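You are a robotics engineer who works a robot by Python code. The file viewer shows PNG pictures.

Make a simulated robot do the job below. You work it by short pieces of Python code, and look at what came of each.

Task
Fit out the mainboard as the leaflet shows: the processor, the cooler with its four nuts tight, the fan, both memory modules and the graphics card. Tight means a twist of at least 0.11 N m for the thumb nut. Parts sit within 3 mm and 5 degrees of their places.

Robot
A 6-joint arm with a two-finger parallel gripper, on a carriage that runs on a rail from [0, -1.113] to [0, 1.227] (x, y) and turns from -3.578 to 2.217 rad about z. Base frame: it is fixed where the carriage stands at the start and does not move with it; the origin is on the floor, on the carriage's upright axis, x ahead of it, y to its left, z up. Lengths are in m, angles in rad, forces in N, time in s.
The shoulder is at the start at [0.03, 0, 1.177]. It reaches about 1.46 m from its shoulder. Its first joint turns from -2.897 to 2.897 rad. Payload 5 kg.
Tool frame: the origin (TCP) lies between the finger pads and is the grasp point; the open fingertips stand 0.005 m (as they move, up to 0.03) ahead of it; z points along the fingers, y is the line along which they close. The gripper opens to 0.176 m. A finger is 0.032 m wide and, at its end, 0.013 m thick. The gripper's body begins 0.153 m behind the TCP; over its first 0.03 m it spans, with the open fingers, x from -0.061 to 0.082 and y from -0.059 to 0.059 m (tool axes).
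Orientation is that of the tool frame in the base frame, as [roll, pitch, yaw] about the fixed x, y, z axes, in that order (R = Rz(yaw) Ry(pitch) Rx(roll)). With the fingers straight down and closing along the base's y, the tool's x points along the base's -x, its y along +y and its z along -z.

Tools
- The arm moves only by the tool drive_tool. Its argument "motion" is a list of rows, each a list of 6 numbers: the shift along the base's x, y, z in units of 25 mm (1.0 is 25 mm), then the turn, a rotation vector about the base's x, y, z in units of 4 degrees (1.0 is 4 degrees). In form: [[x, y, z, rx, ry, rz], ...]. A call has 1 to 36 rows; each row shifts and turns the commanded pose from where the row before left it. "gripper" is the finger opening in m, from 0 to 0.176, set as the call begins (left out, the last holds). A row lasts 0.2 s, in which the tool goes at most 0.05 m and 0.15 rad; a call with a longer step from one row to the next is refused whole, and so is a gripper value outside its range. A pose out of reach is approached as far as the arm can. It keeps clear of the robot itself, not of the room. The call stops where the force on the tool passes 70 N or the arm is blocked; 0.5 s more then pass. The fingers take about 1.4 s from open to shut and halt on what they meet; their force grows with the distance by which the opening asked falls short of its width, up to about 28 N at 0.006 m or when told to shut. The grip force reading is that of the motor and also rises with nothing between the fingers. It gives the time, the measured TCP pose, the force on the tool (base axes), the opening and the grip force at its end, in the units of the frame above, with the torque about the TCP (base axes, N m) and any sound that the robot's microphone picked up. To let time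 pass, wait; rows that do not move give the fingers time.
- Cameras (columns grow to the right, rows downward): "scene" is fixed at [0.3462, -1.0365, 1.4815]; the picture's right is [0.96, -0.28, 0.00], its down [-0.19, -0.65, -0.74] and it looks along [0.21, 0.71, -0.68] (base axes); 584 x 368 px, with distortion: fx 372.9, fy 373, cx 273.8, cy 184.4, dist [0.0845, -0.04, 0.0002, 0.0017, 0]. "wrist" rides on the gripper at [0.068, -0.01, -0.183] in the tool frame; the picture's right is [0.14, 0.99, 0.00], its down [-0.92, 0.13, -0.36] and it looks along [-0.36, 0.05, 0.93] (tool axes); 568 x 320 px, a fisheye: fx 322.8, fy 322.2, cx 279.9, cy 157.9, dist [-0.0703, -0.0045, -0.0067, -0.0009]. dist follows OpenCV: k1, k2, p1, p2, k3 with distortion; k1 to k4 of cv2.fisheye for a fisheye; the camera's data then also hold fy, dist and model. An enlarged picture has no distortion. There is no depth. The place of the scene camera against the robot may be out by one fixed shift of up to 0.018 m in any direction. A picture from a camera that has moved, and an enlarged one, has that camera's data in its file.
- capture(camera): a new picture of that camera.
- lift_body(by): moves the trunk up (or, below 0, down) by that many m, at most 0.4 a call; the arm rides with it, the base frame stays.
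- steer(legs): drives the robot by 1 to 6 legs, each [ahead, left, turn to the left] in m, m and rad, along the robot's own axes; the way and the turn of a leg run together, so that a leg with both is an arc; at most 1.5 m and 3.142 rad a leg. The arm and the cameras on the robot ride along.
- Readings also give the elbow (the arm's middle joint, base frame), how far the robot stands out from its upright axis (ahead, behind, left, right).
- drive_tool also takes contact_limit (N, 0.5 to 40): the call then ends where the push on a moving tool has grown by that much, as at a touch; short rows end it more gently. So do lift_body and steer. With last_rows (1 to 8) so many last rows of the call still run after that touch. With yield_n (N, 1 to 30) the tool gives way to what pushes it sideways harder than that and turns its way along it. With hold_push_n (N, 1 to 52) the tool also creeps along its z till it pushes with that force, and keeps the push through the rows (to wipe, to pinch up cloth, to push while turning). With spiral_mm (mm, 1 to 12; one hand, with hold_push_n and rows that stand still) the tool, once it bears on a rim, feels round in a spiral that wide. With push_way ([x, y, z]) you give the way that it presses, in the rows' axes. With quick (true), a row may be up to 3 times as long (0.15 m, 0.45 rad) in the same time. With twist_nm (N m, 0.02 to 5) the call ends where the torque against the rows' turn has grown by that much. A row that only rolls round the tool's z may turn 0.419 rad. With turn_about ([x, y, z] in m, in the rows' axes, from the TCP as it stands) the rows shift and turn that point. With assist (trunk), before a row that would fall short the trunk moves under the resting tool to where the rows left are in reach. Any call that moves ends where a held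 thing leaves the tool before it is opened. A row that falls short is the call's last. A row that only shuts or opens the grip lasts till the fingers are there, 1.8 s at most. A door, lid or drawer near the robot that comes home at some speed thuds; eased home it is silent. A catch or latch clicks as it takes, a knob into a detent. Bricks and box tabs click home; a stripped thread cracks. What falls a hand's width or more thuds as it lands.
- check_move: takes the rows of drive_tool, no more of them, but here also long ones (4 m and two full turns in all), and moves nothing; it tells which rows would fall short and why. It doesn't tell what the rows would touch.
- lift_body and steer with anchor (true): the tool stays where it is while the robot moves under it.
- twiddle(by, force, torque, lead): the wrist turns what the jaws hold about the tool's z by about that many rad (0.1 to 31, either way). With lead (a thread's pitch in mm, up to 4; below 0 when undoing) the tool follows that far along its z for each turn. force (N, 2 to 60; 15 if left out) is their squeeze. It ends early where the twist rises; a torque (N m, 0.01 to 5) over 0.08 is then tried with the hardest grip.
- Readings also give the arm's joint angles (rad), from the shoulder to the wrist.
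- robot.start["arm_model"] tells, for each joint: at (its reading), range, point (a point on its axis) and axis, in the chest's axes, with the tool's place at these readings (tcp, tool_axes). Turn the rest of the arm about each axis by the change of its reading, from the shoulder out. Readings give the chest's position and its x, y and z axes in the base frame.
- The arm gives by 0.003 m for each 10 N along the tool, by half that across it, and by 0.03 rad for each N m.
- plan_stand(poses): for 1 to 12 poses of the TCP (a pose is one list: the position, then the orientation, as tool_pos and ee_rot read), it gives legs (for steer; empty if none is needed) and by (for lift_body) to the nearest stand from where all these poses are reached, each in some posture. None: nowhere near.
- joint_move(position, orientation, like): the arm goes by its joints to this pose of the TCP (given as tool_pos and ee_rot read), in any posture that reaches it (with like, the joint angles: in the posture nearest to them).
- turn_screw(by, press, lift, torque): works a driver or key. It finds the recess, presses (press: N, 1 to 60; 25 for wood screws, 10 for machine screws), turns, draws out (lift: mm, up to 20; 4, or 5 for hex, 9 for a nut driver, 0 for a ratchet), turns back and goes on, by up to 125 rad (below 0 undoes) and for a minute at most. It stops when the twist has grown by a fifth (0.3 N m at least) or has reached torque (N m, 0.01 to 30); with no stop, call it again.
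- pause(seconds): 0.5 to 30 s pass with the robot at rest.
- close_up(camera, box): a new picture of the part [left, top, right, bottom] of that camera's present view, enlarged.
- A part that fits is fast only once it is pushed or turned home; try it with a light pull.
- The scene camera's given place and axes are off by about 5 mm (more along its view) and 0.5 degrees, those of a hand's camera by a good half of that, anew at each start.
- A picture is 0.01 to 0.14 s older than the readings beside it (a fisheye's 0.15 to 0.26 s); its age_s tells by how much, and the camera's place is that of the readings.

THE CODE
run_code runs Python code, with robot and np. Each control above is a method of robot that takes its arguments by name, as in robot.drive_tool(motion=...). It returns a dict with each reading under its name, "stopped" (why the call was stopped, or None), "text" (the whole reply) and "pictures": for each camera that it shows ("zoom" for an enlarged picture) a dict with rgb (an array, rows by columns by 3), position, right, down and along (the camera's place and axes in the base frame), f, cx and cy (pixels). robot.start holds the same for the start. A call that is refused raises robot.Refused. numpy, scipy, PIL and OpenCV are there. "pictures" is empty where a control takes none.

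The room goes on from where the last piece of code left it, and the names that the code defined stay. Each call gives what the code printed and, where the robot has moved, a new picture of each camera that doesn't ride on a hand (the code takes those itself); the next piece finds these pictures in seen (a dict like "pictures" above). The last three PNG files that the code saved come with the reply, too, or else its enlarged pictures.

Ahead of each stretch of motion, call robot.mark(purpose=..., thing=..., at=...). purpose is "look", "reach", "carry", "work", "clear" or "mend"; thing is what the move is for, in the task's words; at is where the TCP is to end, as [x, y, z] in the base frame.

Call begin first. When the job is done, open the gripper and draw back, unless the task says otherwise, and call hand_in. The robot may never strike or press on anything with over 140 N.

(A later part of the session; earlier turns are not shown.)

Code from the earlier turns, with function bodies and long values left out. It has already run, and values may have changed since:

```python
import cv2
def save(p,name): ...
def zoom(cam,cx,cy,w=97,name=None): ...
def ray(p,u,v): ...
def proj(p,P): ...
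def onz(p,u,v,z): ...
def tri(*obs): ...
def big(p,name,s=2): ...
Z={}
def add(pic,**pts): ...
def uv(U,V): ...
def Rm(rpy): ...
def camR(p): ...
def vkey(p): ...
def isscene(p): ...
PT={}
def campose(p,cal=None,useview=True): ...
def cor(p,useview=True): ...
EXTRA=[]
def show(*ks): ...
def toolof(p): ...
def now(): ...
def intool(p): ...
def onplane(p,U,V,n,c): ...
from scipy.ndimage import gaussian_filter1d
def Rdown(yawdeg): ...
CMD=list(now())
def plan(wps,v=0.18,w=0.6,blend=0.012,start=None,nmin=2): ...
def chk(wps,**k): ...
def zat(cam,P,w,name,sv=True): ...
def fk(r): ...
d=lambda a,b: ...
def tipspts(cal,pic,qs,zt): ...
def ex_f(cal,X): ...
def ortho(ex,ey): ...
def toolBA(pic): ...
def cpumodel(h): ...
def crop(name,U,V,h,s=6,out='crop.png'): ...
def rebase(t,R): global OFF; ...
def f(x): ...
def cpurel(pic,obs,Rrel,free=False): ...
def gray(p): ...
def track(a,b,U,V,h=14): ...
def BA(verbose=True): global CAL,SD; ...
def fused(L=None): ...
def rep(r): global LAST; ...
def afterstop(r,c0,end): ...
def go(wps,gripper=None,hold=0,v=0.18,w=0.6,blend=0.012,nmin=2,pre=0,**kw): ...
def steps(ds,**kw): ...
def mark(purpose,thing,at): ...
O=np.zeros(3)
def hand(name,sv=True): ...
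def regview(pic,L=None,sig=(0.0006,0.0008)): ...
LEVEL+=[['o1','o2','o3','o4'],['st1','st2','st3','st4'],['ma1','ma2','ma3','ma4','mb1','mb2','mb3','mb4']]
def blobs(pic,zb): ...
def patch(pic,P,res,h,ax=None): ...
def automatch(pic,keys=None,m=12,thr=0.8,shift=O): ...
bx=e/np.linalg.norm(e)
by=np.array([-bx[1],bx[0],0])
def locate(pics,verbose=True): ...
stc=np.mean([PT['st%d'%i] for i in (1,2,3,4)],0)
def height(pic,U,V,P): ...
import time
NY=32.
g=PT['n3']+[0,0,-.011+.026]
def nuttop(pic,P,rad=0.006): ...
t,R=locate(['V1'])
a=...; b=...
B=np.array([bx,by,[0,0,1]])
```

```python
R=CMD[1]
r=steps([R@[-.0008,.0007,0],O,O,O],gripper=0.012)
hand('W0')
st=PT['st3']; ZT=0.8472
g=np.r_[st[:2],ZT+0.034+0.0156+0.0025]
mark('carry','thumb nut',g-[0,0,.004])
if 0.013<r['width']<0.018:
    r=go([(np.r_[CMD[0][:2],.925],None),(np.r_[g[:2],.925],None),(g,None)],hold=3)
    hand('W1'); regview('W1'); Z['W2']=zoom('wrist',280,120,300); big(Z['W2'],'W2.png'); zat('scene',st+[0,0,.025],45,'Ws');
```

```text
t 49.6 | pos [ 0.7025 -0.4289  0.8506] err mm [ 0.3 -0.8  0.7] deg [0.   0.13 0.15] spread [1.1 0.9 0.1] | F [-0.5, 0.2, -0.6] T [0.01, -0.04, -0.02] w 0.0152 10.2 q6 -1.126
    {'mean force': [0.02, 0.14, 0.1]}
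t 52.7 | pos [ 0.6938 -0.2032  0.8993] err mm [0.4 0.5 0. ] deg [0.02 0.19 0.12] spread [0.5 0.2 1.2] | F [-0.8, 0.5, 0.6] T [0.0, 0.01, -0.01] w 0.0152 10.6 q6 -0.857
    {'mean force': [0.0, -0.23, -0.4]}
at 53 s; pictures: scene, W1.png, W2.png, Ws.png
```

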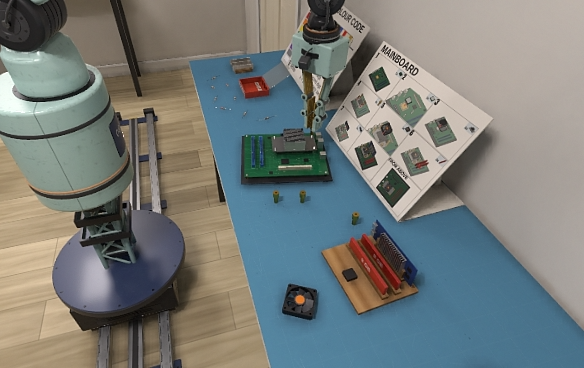

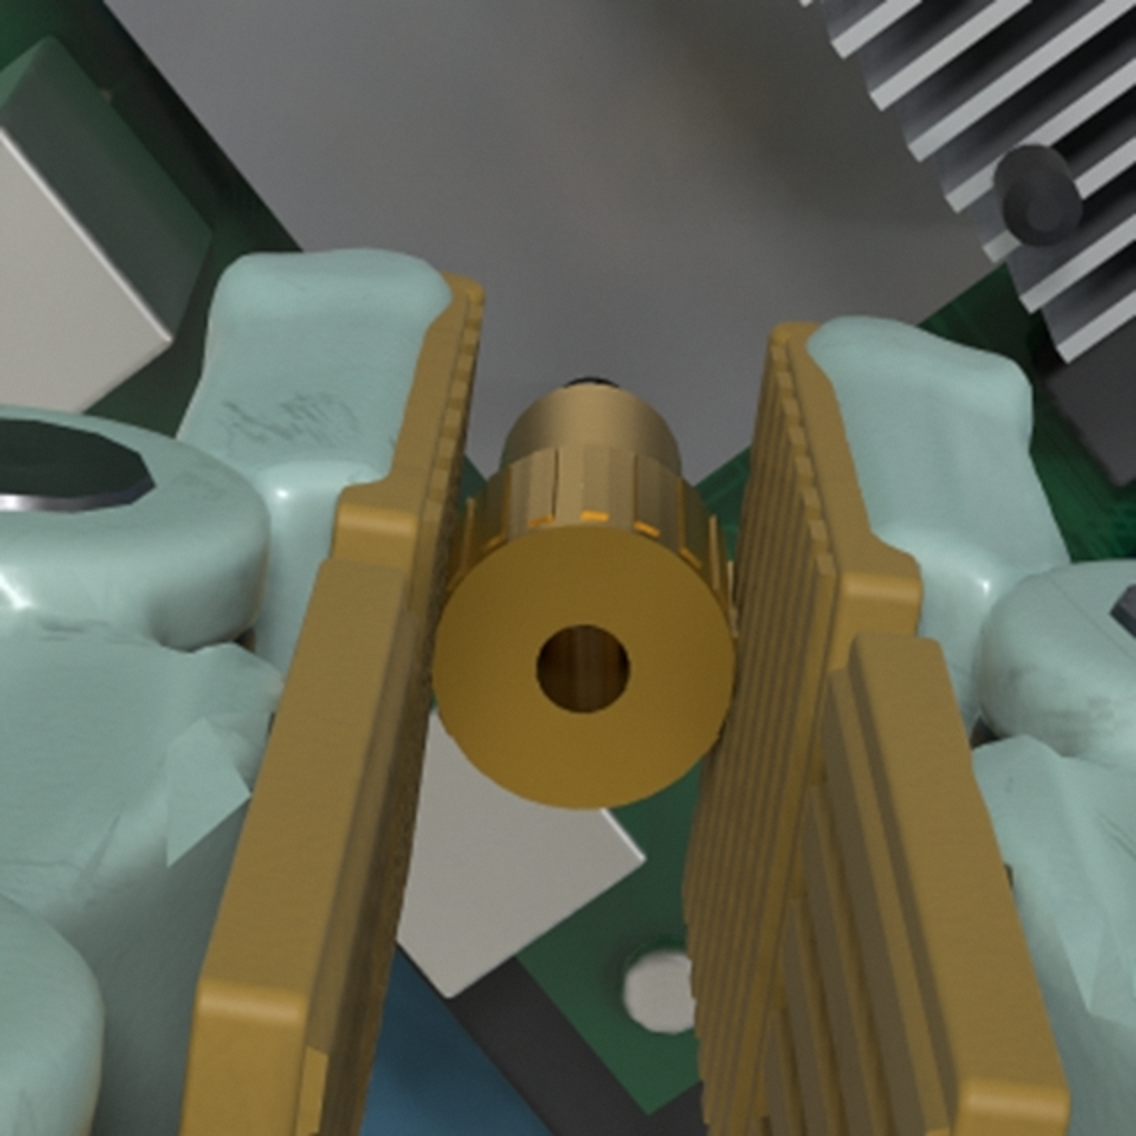

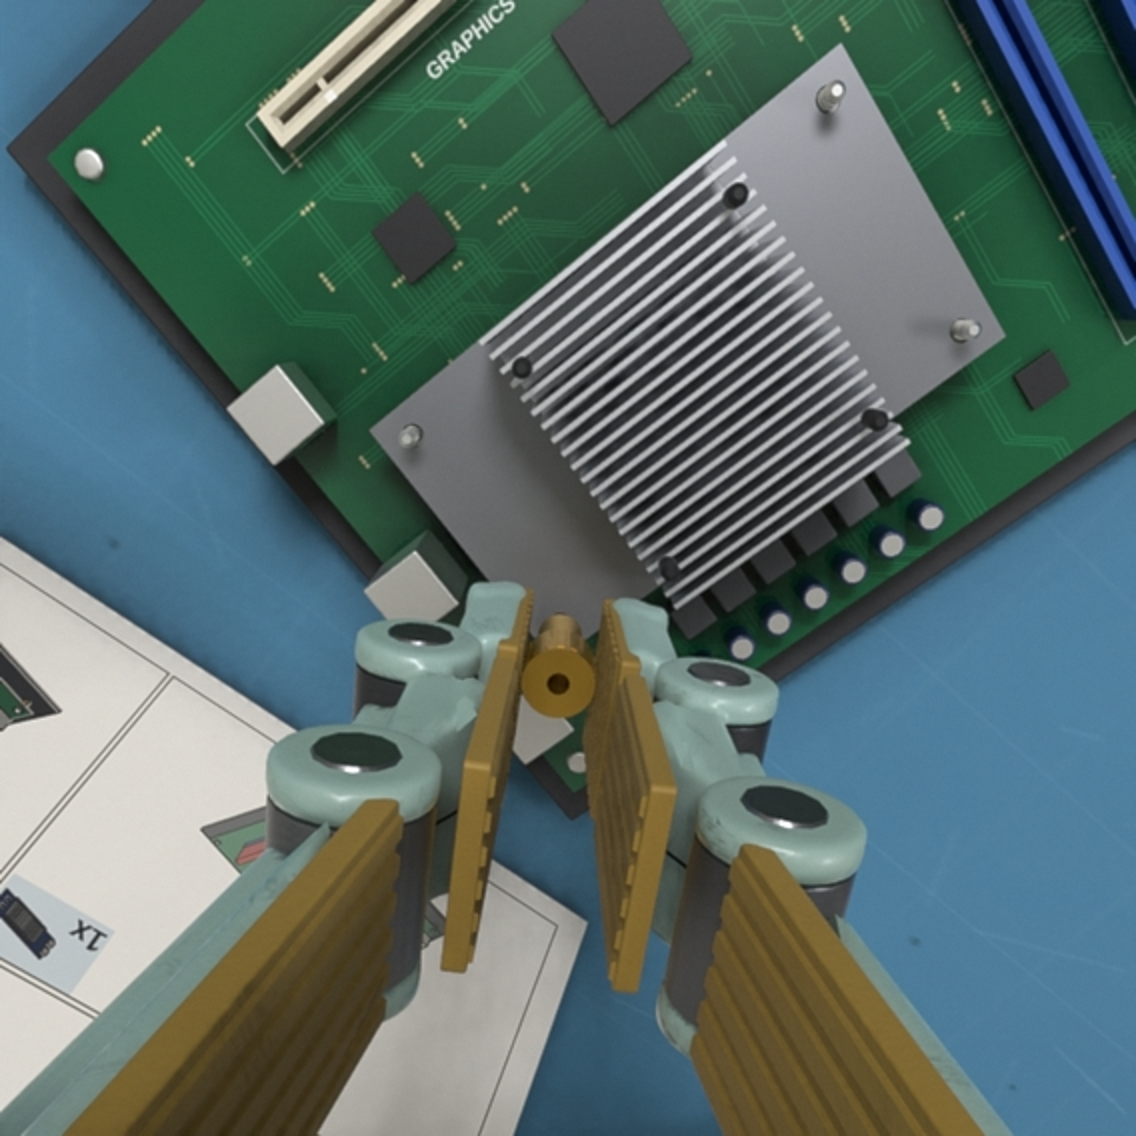

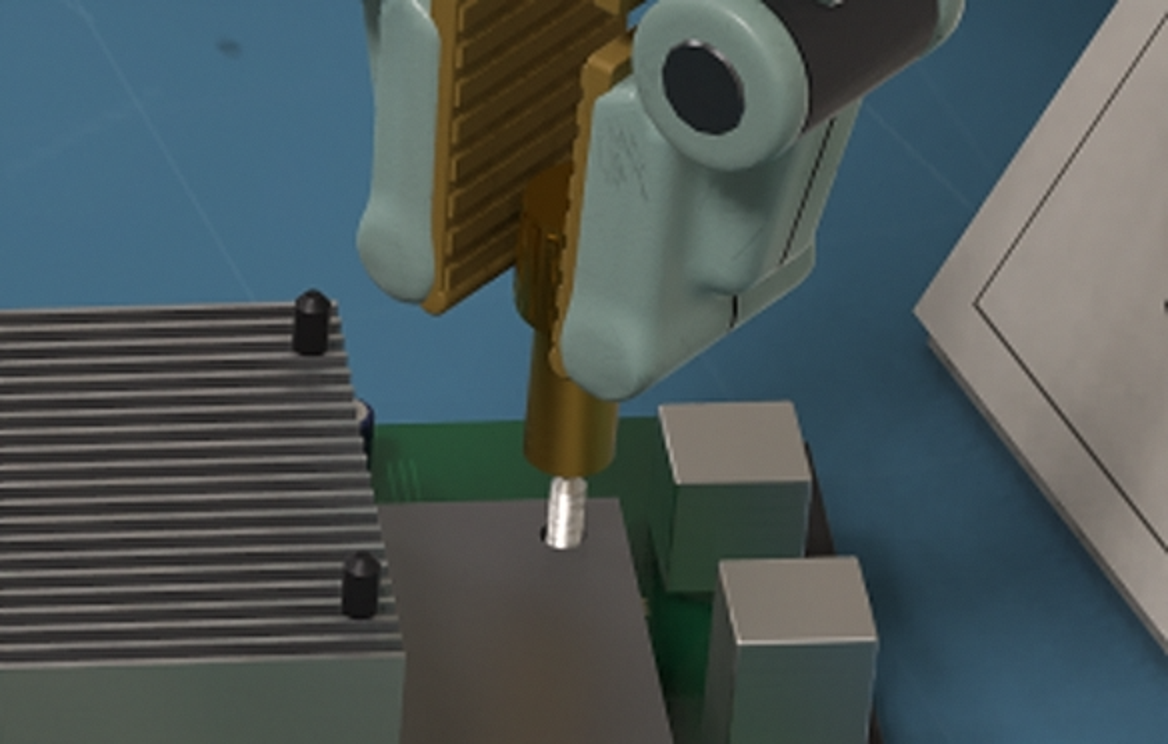

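```python
automatch('W2')
add('W2',tip1=(836,90),tip2=(408,437),tip4=(973,330),pin1=(738,194),pin2=(522,369),pin4=(882,421),scr1=(89,163))
add('Us',tip1=(255,483),tip2=(958,463),tip3=(913,258),tip4=(236,278),pin1=(453,321),pin2=(770,312),pin4=(429,139))
add('b3',tip1=(85,388),tip2=(1121,356),tip3=(1054,57),tip4=(58,86))
add('M1',tip1=(1029,481),tip2=(226,366)); add('Ws',pin2=(360,556),pin3=(312,294)); add('W1',pin3=(1045,212))
add('S2',tip1=(246,508),tip4=(912.5,605.5))
LEVEL+=[['tip1','tip2','tip3','tip4'],['pin1','pin2','pin3','pin4']]
def ex_st(cal,X):
    return np.r_[np.concatenate([(X('tip'+i)-X('st'+i))[:2] for i in '1234']),(X('tip1')+X('tip3')-X('tip2')-X('tip4'))[:2]]/0.00005
EXTRA.append(ex_st)
BA(False); show('tip1','tip2','tip3','tip4','pin1','pin2','pin3','pin4'); print(d('tip1','tip2'),d('tip2','tip3'),d('pin1','pin2'),d('pin2','pin3'))
t,R=toolBA('W1'); print(t-CMD[0])
a=nuttop('W1',t+R@[0,0,.0156]); nin=onplane(intool('W1'),*a,[0,0,1],.0156); print('nut top in tool',nin)
print('bottom front edge in tool',onplane(intool('W1'),591,383,[0,0,1],.0496))
bot=t+R@(nin+[0,0,.034]); print('to stud',1e3*(PT['tip3']-bot))
print(2*proj(cor('Ws'),bot)+.5,2*proj(cor('Ws'),PT['tip3'])+.5,2*proj(cor('Ws'),bot-by*.005)+.5)
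```

```text
W2 matched 9 of 9 median shift mm [0.2531 0.1873 0.    ]
rms 0.30580805917318776 
sc [-0.0121 -0.0161  0.0084 -0.0024 -0.0008  0.0112] [0.0008 0.0008 0.0014 0.0006 0.0006 0.0009] 
wr [ 0.0018  0.0022 -0.0005 -0.0029 -0.0009 -0.0011] [0.0004 0.0002 0.0011 0.0008 0.0008 0.0009]
  outlier b3 k1 [4.1 0.5]
  outlier b3 i2 [ 3.3 -0.6]
  outlier w4 g2 [-2.6 -1.8]
  outlier w4 st1 [-1.4 -2.9]
tip1 [ 0.5721 -0.2332  0.8463] [0.0003 0.0004 0.001 ]
tip2 [ 0.6809 -0.2583  0.8463] [0.0003 0.0004 0.001 ]
tip3 [ 0.6934 -0.2037  0.8463] [0.0003 0.0004 0.001 ]
tip4 [ 0.5846 -0.1785  0.8462] [0.0003 0.0004 0.001 ]
pin1 [ 0.6029 -0.2367  0.874 ] [0.0003 0.0004 0.0011]
pin2 [ 0.6515 -0.2477  0.8739] [0.0003 0.0004 0.0011]
pin3 [ 0.6627 -0.1991  0.874 ] [0.0003 0.0004 0.0011]
pin4 [ 0.6139 -0.1878  0.874 ] [0.0004 0.0004 0.0011]
111.69 56.08 49.74 49.93
[0.0003 0.0004 0.0001]
nut top in tool [ 0.0002 -0.0001  0.0156]
bottom front edge in tool [ 0.0054 -0.0006  0.0496]
to stud [-0.118  -0.1769 -3.4947]
[[569.0096 451.4187]] [[566.4152 477.7525]] [[574.6271 476.8587]]
at 53 s; pictures: none, as the robot has not moved
```

```python
r=steps([[-.0001,-.0002,-.001],[0,0,-.0015],[0,0,-.001]]+[[0,0,-.0006]]*9,contact_limit=3.0)
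hand('X1'); regview('X1'); Z['X2']=zoom('wrist',280,120,300); zat('scene',st+[0,0,.025],45,'Xs');
automatch('X2'); t,R=locate(['X2']); a=nuttop('X1',t+R@[0,0,.0156]); print(onplane(intool('X1'),*a,[0,0,1],.0156)); print('to stud',1e3*(PT['tip3']-t-R@(nin+[0,0,.034])))
```

```text
t 55.3 | pos [ 0.6942 -0.2033  0.8912] err mm [0.9 0.6 0.8] deg [0.07 0.18 0.18] spread [1.6 1.  1.1] | F [0.6, 0.2, -0.1] T [-0.01, -0.04, 0.0] w 0.0152 10.4 q6 -0.859
X2 matched 9 of 9 median shift mm [1.0017 0.4797 0.    ]
located [ 0.6933 -0.2038  0.8913] vs cmd mm [-0.05  0.1   0.92] deg [0.06 0.18 0.15] rms px 0.08 9
[ 0.0004 -0.0001  0.0156]
to stud [0.3548 0.2912 4.562 ]
at 55 s; pictures: scene, X1.png, Xs.png
```

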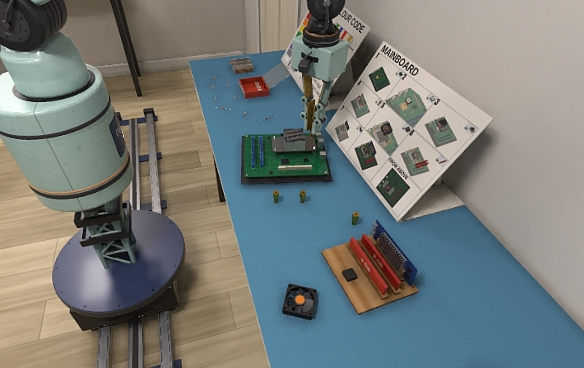

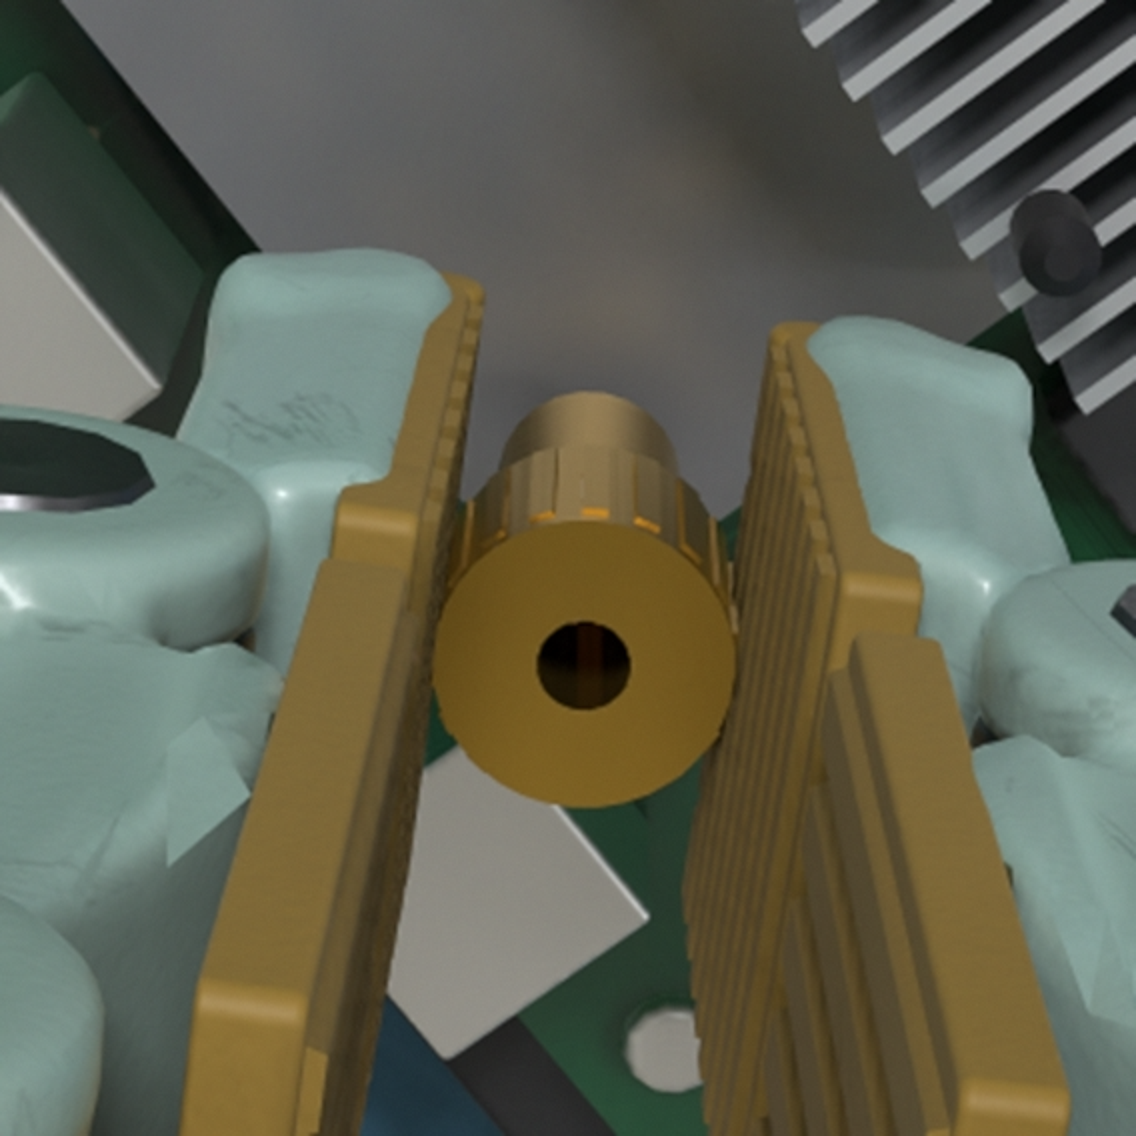

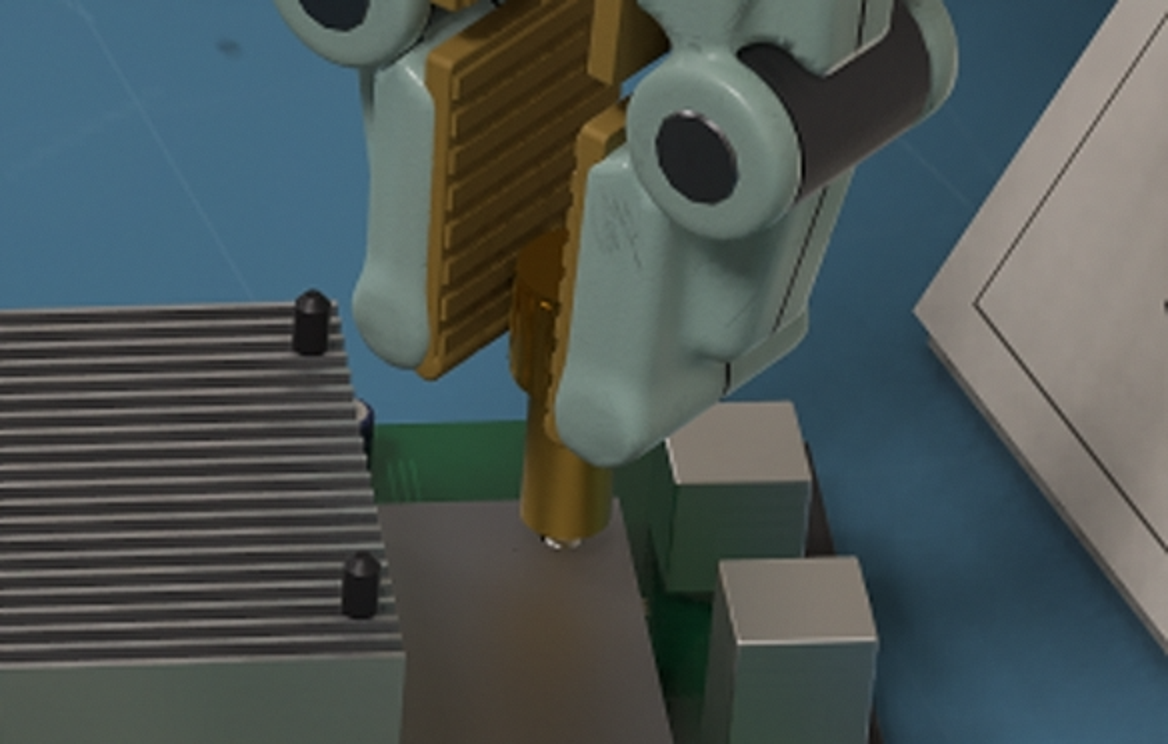

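```python
r=steps([[.0002,.0002,-.0004]]+[[0,0,-.0004]]*6,contact_limit=3.0)
print(r['text'])
def look(tag,st,sv=True):
    hand(tag+'1',sv); regview(tag+'1',sig=(.001,.001)); Z[tag+'2']=zoom('wrist',280,120,300); zat('scene',st+[0,0,.025],45,tag+'s',sv)
    automatch(tag+'2'); return locate([tag+'2'])
t,R=look('Y',st); print('to stud',1e3*(PT['tip3']-t-R@(nin+[0,0,.034])))
```

```text
t 56.2 | pos [ 0.6936 -0.2034  0.8907] err mm [0.1 0.3 3.1] deg [0.05 0.12 0.24] spread [0.6 0.4 1.8] | F [-0.9, 0.8, 0.1] T [0.0, -0.02, 0.03] w 0.0152 10.8 q6 -0.859
    {'stopped': "stopped in row 2: the force on the tool changed by as much as was asked; the commanded pose now lies on the row's line, as far along as the tool got"}
time_s: 56.2
tool_pos: [0.6938, -0.2033, 0.8898]
ee_rot: [3.141, -0.003, -2.581]
force: [-0.9, 0.8, 0.1]
torque: [0.0, -0.02, 0.03]
width: 0.0152
gripper_force: 10.8
joint angles: [0.297, 0.721, 0.0, 2.002, 0.0, 0.421, -0.859]
elbow: [0.4711, -0.1338, 1.6376]
joints allow a turn about the tool's z of: [3.84, -2.094]
trunk travel left (down, up): [-0.144, 0.206]
robot x, y, heading: [-0.0006, -0.0003, 0.001]
stands out: [0.761, 0.247, 1.457, 1.343]
chest position: [0.0001, -0.0011, 1.1767]
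chest axes: [[1.0, 0.0, 0.0], [0.0, 1.0, 0.0], [0.0, 0.0, 1.0]]
stopped in row 2: the force on the tool changed by as much as was asked; the commanded pose now lies on the row's line, as far along as the tool got
Y2 matched 9 of 9 median shift mm [ 0.4225 -0.0022  0.    ]
located [ 0.6933 -0.2035  0.8903] vs cmd mm [-0.23  0.2  -0.39] deg [0.05 0.12 0.18] rms px 0.1 9
to stud [ 0.2739 -0.0048  5.5754]
at 56 s; pictures: scene, Y1.png, Ys.png
```

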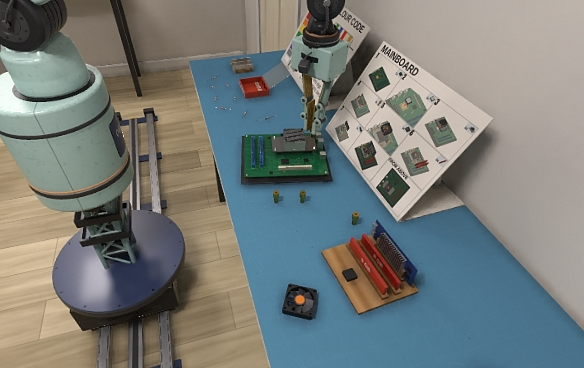

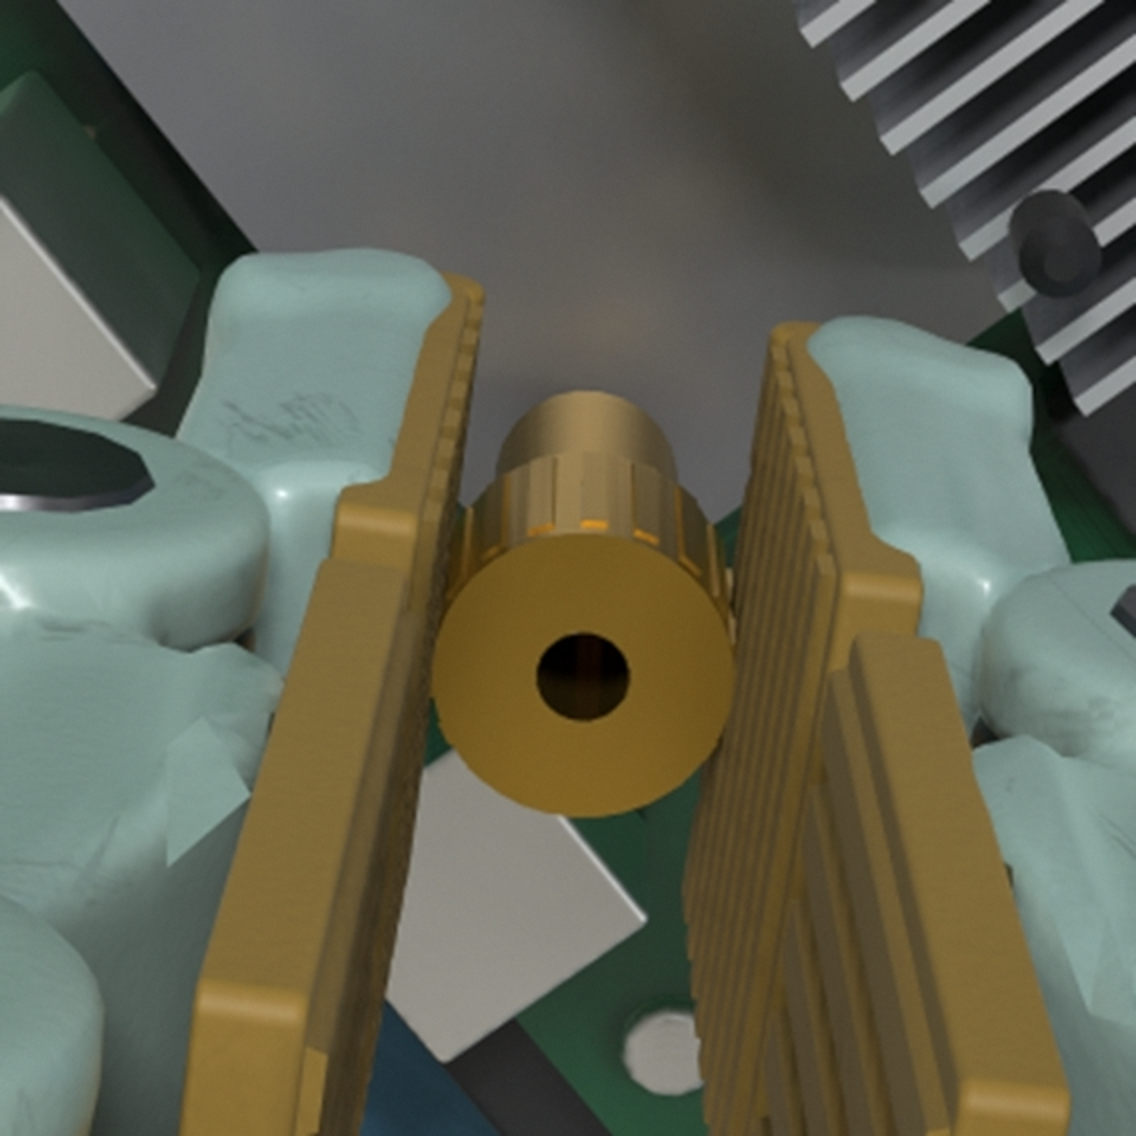

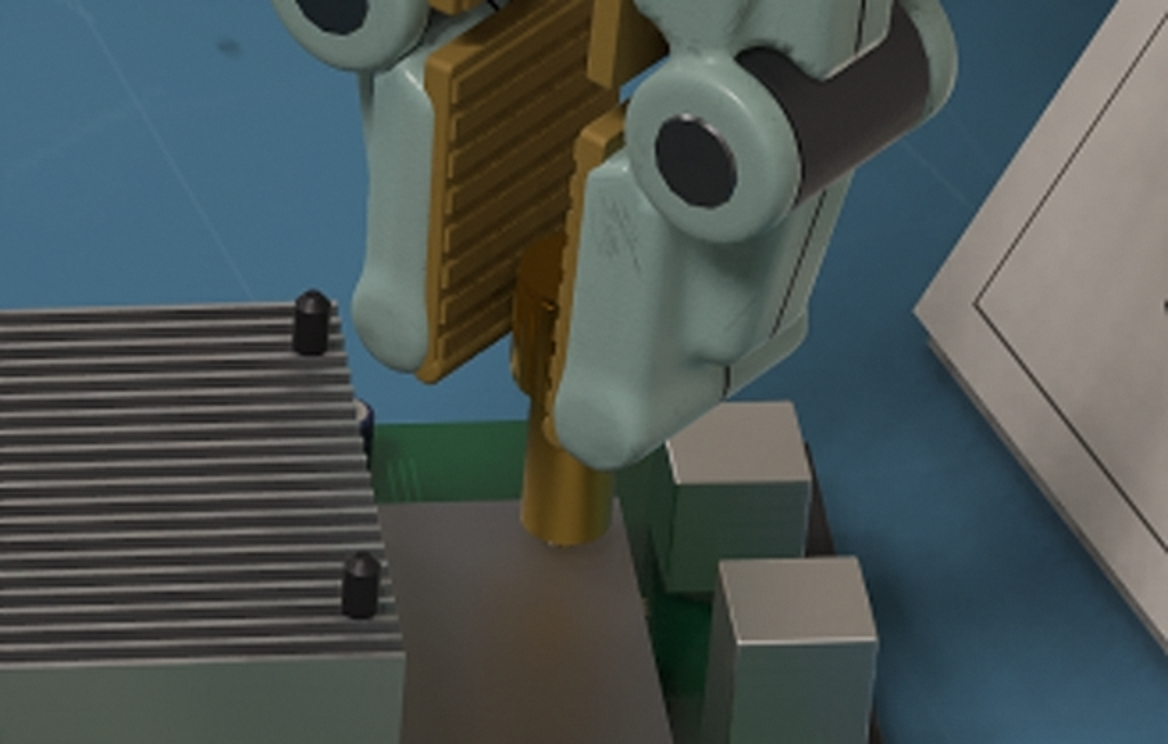

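```python
def turnrows(ang,dz=0.,rate=0.40):
    "rows that roll by ang about the tool's z (positive tightens), eased at both ends"
    n=max(2,int(np.ceil(abs(ang)/rate+1))); w=np.ones(n); w[0]=w[-1]=0.5; w/=w.sum(); ax=CMD[1][:,2]
    return [np.r_[0,0,dz*a,ax*ang*a] for a in w]
mark('work','thumb nut',CMD[0])
try:
    r=steps([[0,0,-.0006]]+turnrows(3.6)+[O],twist_nm=0.08)
except robot.Refused as e: print(e)
t,R=look('Za',st); a=nuttop('Za1',t+R@[0,0,.0156]); print(onplane(intool('Za1'),*a,[0,0,1],.0156))
```

```text
t 59.3 | pos [ 0.6929 -0.2042  0.8898] err mm [-0.6 -0.5 -0.3] deg [-0.15  0.18  0.14] spread [0.8 2.9 0.8] | F [-3.5, 0.5, 0.5] T [-0.12, 0.06, 0.0] w 0.0141 8.4 q6 2.749
Za2 none
Traceback (most recent call last):
  File "code54", line 10, in <module>
    t,R=look('Za',st); a=nuttop('Za1',t+R@[0,0,.0156]); print(onplane(intool('Za1'),*a,[0,0,1],.0156))
        ~~~~^^^^^^^^^
  File "code53", line 6, in look
    automatch(tag+'2'); return locate([tag+'2'])
                               ~~~~~~^^^^^^^^^^^
  File "code40", line 11, in locate
    s=least_squares(f,VM[k].copy(),x_scale=.001,loss='soft_l1',f_scale=2); CAL['views'][k]=s.x
  File "code40", line 10, in f
    return np.r_[np.concatenate([(proj(cor(p),P)-q).ravel()/0.4 for p,P,q in dat]),(x-VM[k])/sg]
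                 ~~~~~~~~~~~~~~^^^^^^^^^^^^^^^^^^^^^^^^^^^^^^^^^^^^^^^^^^^^^^^^^^^
ValueError: need at least one array to concatenate
at 59 s; pictures: scene, Za1.png, Zas.png
```

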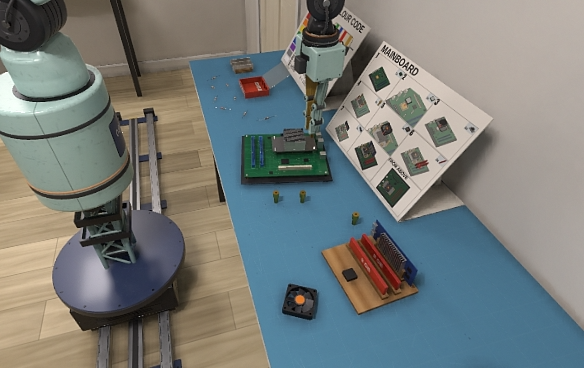

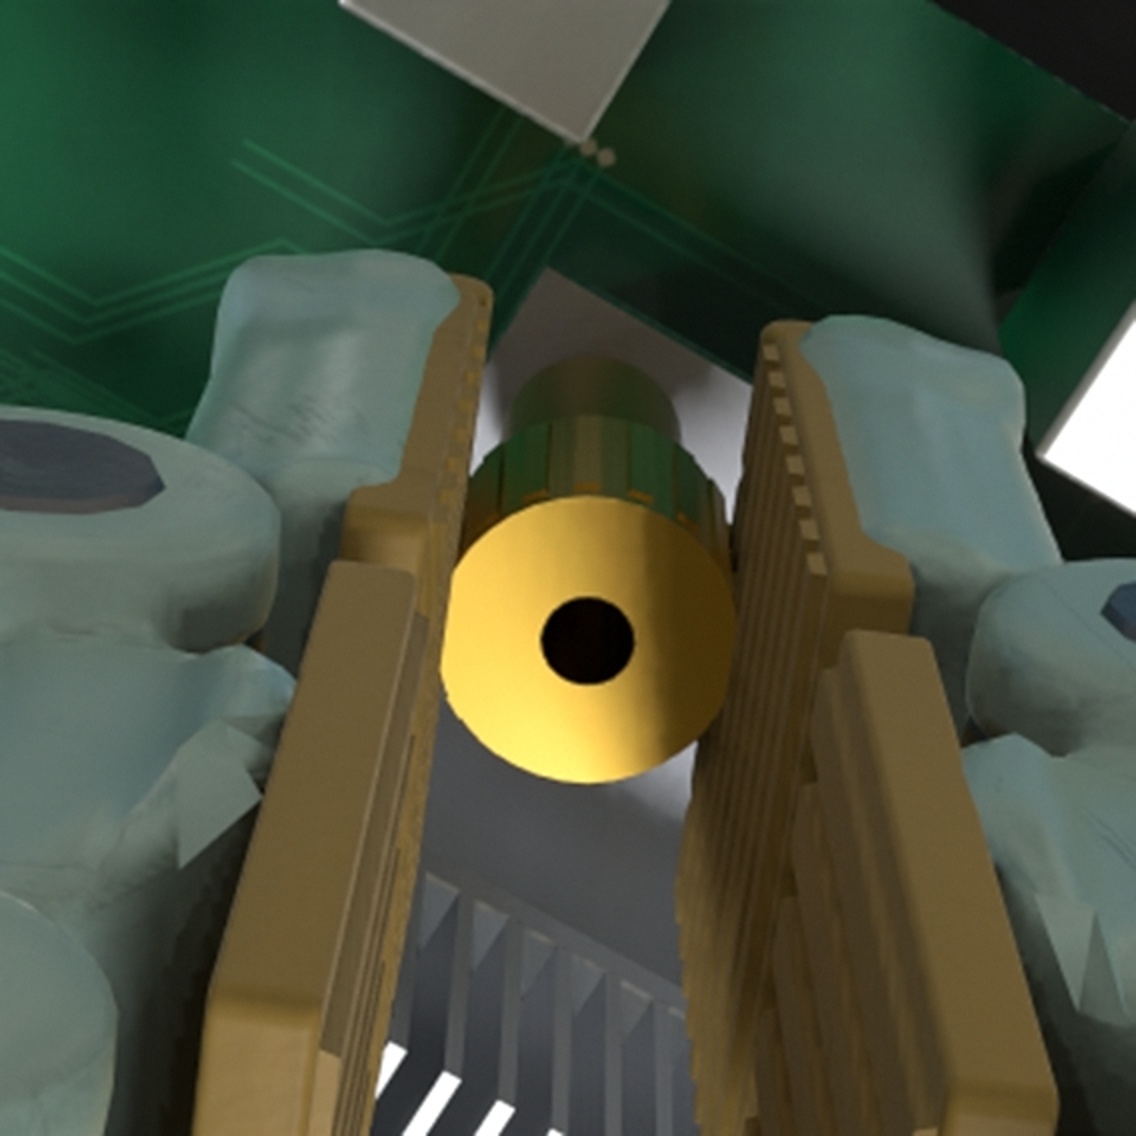

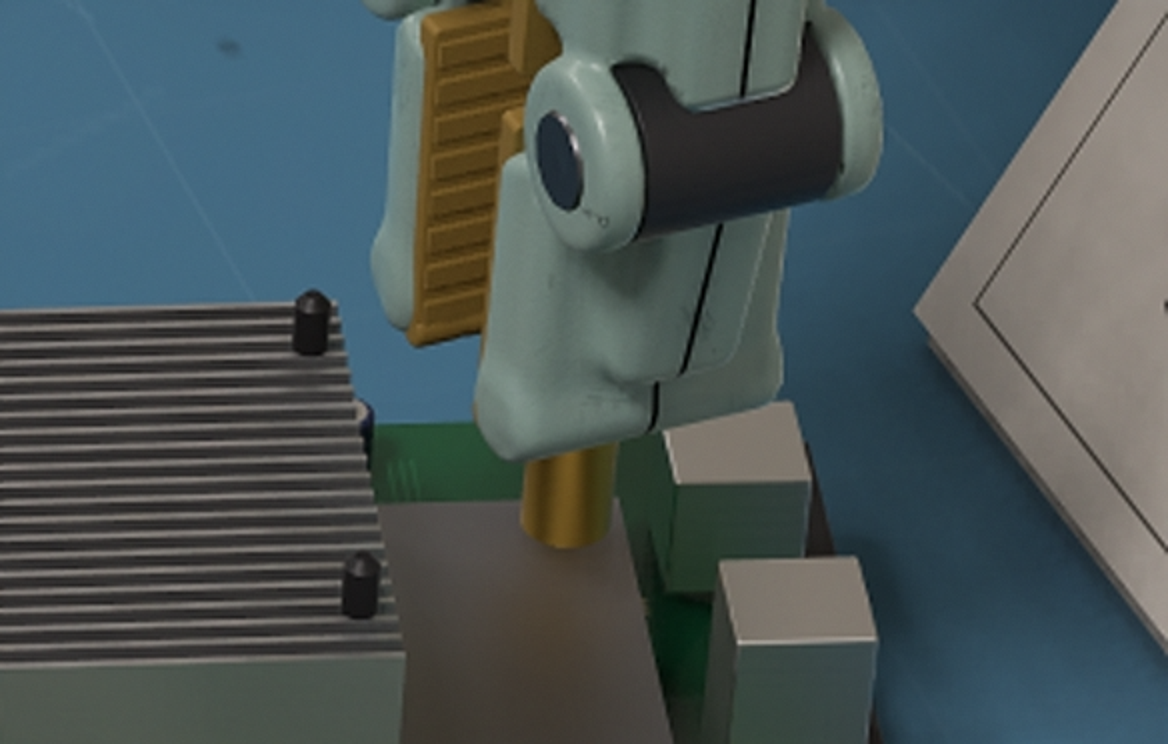

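```python
t,R=toolBA('Za1'); a=nuttop('Za1',t+R@[0,0,.0156]); print(onplane(intool('Za1'),*a,[0,0,1],.0156))
for q in [(1023,390),(1015,372),(1000,362),(226,280),(236,263),(252,256)]:
    X=onplane(intool('Za1'),*q,[0,0,1],.0213); print(1e3*X,'R at gap 17.5:',1e3*np.hypot(X[0]-.0005,abs(X[1])+.0016))
def nutgap(pic,P):
    "height of the nut's lower rim over the plate, from the lowest brass pixels in a scene picture"
    p=cor(pic); dv=p['position']-P; dv[2]=0; dv/=np.linalg.norm(dv); sd=np.array([-dv[1],dv[0],0])
    zs=np.arange(-.003,.010,.00005); prof=0
    a=np.asarray(p['rgb']).astype(np.float32); im=a[...,0]-a[...,2]
    for an in np.radians([-30,-15,0,15,30]):
        Q=np.r_[P[:2],0]+.005*(dv*np.cos(an)+sd*np.sin(an))+np.outer(zs+ZP,[0,0,1]); q=proj(p,Q).astype(np.float32)
        prof=prof+cv2.remap(im,q[None,:,0],q[None,:,1],cv2.INTER_CUBIC)[0]
    g=gaussian_filter1d(prof,8,order=1); return round(1e3*zs[np.argmax(g)],2)
ZP=np.mean([height('Us',256,523,PT['st1']),height('Us',955,503,PT['st2'])]); print(ZP)
print([nutgap(p,PT['tip3']) for p in ['Xs','Ys','Zas']])
stc=np.mean([PT['st%d'%i] for i in (1,2,3,4)],0)
for q in [(430,390),(799,378)]: print('fin corner',1e3*B@(onplane(cor('Us'),*q,by,stc@by-.034)-stc),onplane(cor('Us'),*q,by,stc@by-.034))
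X,e=tri((cor('W1'),*uv(1066,364)),(cor('Ws'),*uv(339,301))); print(X,1e3*B@(X-PT['tip3']),e)
X,e=tri((cor('W2'),*uv(724,141)),(cor('Us'),*uv(430,390))); print(X,1e3*B@(X-PT['tip1']),e)
```

```text
[ 0.0017 -0.0001  0.0156]
[15.8393 19.9062 21.3   ] R at gap 17.5: 26.416127577804883
[16.6993 19.3506 21.3   ] R at gap 17.5: 26.482876875587614
[17.1032 18.5214 21.3   ] R at gap 17.5: 26.08705462810729
[ 15.9396 -20.1314  21.3   ] R at gap 17.5: 26.657720322578353
[ 16.8635 -19.7323  21.3   ] R at gap 17.5: 26.88546910533214
[ 17.3241 -18.9872  21.3   ] R at gap 17.5: 26.587278552085152
0.8382624731327899
[np.float64(3.0), np.float64(2.35), np.float64(1.95)]
fin corner [-29.1843 -34.      32.0714] [ 0.5967 -0.2451  0.8679]
fin corner [ 28.51   -34.      32.2282] [ 0.653  -0.2579  0.868 ]
[ 0.669  -0.1912  0.8667] [-26.5718   6.769   20.434 ] [0.0001, 0.0001]
[ 0.597  -0.2444  0.8673] [26.8419 -5.3979 20.97  ] [0.0001, 0.0001]
at 59 s; pictures: none, as the robot has not moved
```

```python
r=steps([O,[.0002,0,.0012],[.0003,0,.0015]]+turnrows(-5.55)+[O],gripper=0.0178,twist_nm=0.07)
def nlook(tag,P,sv=True):
    hand(tag+'1',sv); regview(tag+'1',sig=(.001,.001)); zat('scene',P+[0,0,.015],45,tag+'s',sv)
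    gp=nutgap(tag+'s',P); t,R=toolBA(tag+'1'); zt=CMD[0][2]-(ZP+min(max(gp,0),3)*1e-3+.034)
    a=nuttop(tag+'1',t+R@[0,0,zt]); X=onplane(intool(tag+'1'),*a,[0,0,1],zt); print('gap',gp,'nut in tool',np.round(1e3*X,2),'base',np.round(1e3*R@X,2)); return X,gp
nlook('Zb',PT['tip3']);
```

```text
t 64.4 | pos [ 0.6943 -0.2038  0.8919] err mm [ 0.3 -0.1 -0.9] deg [-0.17  0.12  0.18] spread [0.6 1.7 1.5] | F [-1.2, 0.1, -0.8] T [-0.02, 0.05, -0.01] w 0.0176 0.0 q6 -2.8
gap 1.95 nut in tool [ 0.34 -0.36 18.59] base [  0.45   0.04 -18.59]
at 64 s; pictures: scene, Zb1.png, Zbs.png
```

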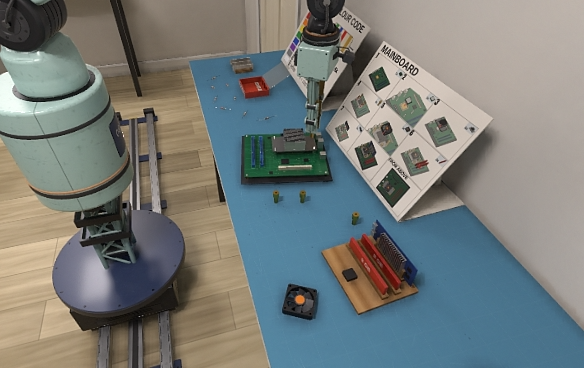

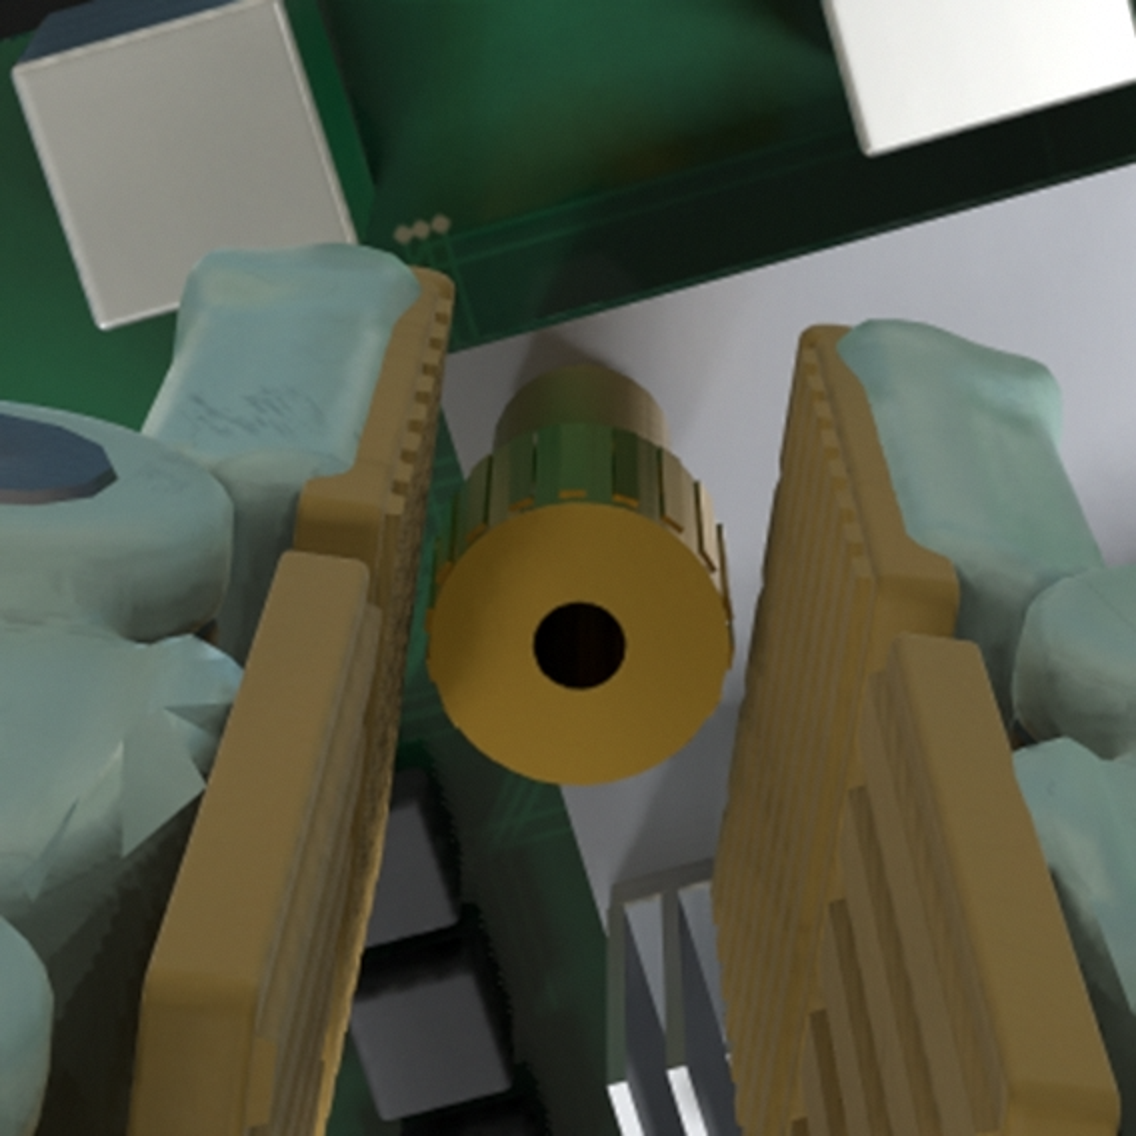

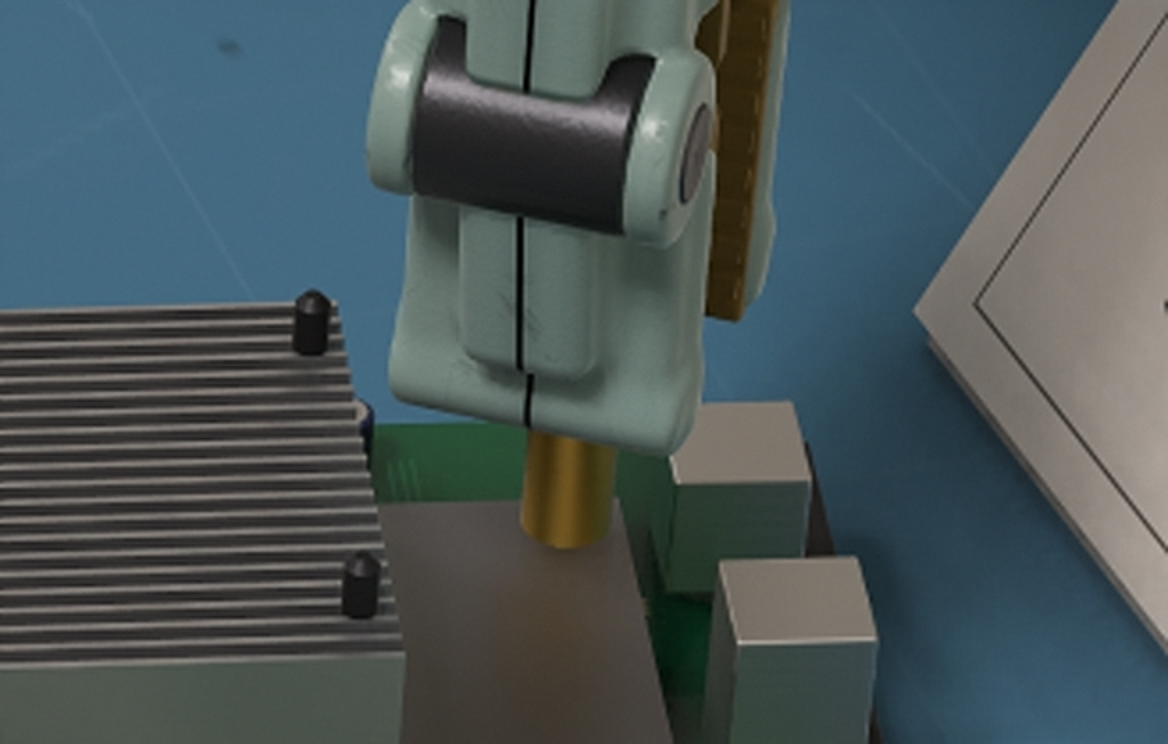

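```python
def fwd(ang=5.55,tw=0.07): return steps([O]+turnrows(ang,-.0004*ang/5.55),gripper=0.0115,twist_nm=tw)
def back(ang=5.55,dz=.0004): return steps([O]+turnrows(-ang,dz),gripper=0.0178,twist_nm=0.07)
def gap(P,tag='tmps'): zat('scene',P+[0,0,.015],45,tag,False); g=nutgap(tag,P); print('   gap',g); return g
r=fwd(); g1=gap(PT['tip3'])
if not r['stopped'] and g1<1.6:
    r=back()
    if not r['stopped']: r=fwd()
nlook('Zc',PT['tip3']);
```

```text
t 69.2 | pos [ 0.6952 -0.2041  0.892 ] err mm [ 1.2 -0.4 -0.4] deg [ 0.23 -0.   -0.08] spread [1.1 2.4 1.7] | F [0.6, 2.6, 0.2] T [0.08, 0.04, 0.0] w 0.0138 9.9 q6 2.735
   gap 1.35
t 74.2 | pos [ 0.6935 -0.2037  0.8929] err mm [-0.5 -0.   0.1] deg [-0.1   0.05  0.21] spread [0.5 3.8 1.4] | F [-0.2, -0.4, 0.4] T [0.0, -0.01, 0.04] w 0.0177 0.1 q6 -2.805
t 79.0 | pos [ 0.6944 -0.2037  0.8922] err mm [ 0.4  0.  -0.2] deg [-0.02  0.19 -0.1 ] spread [1.4 2.6 0.8] | F [-1.3, 4.1, 0.5] T [0.2, 0.15, 0.01] w 0.0141 9.5 q6 2.749
gap 0.75 nut in tool [ 0.52 -0.02 19.39] base [  0.46   0.06 -19.4 ]
at 79 s; pictures: scene, Zc1.png, Zcs.png
```

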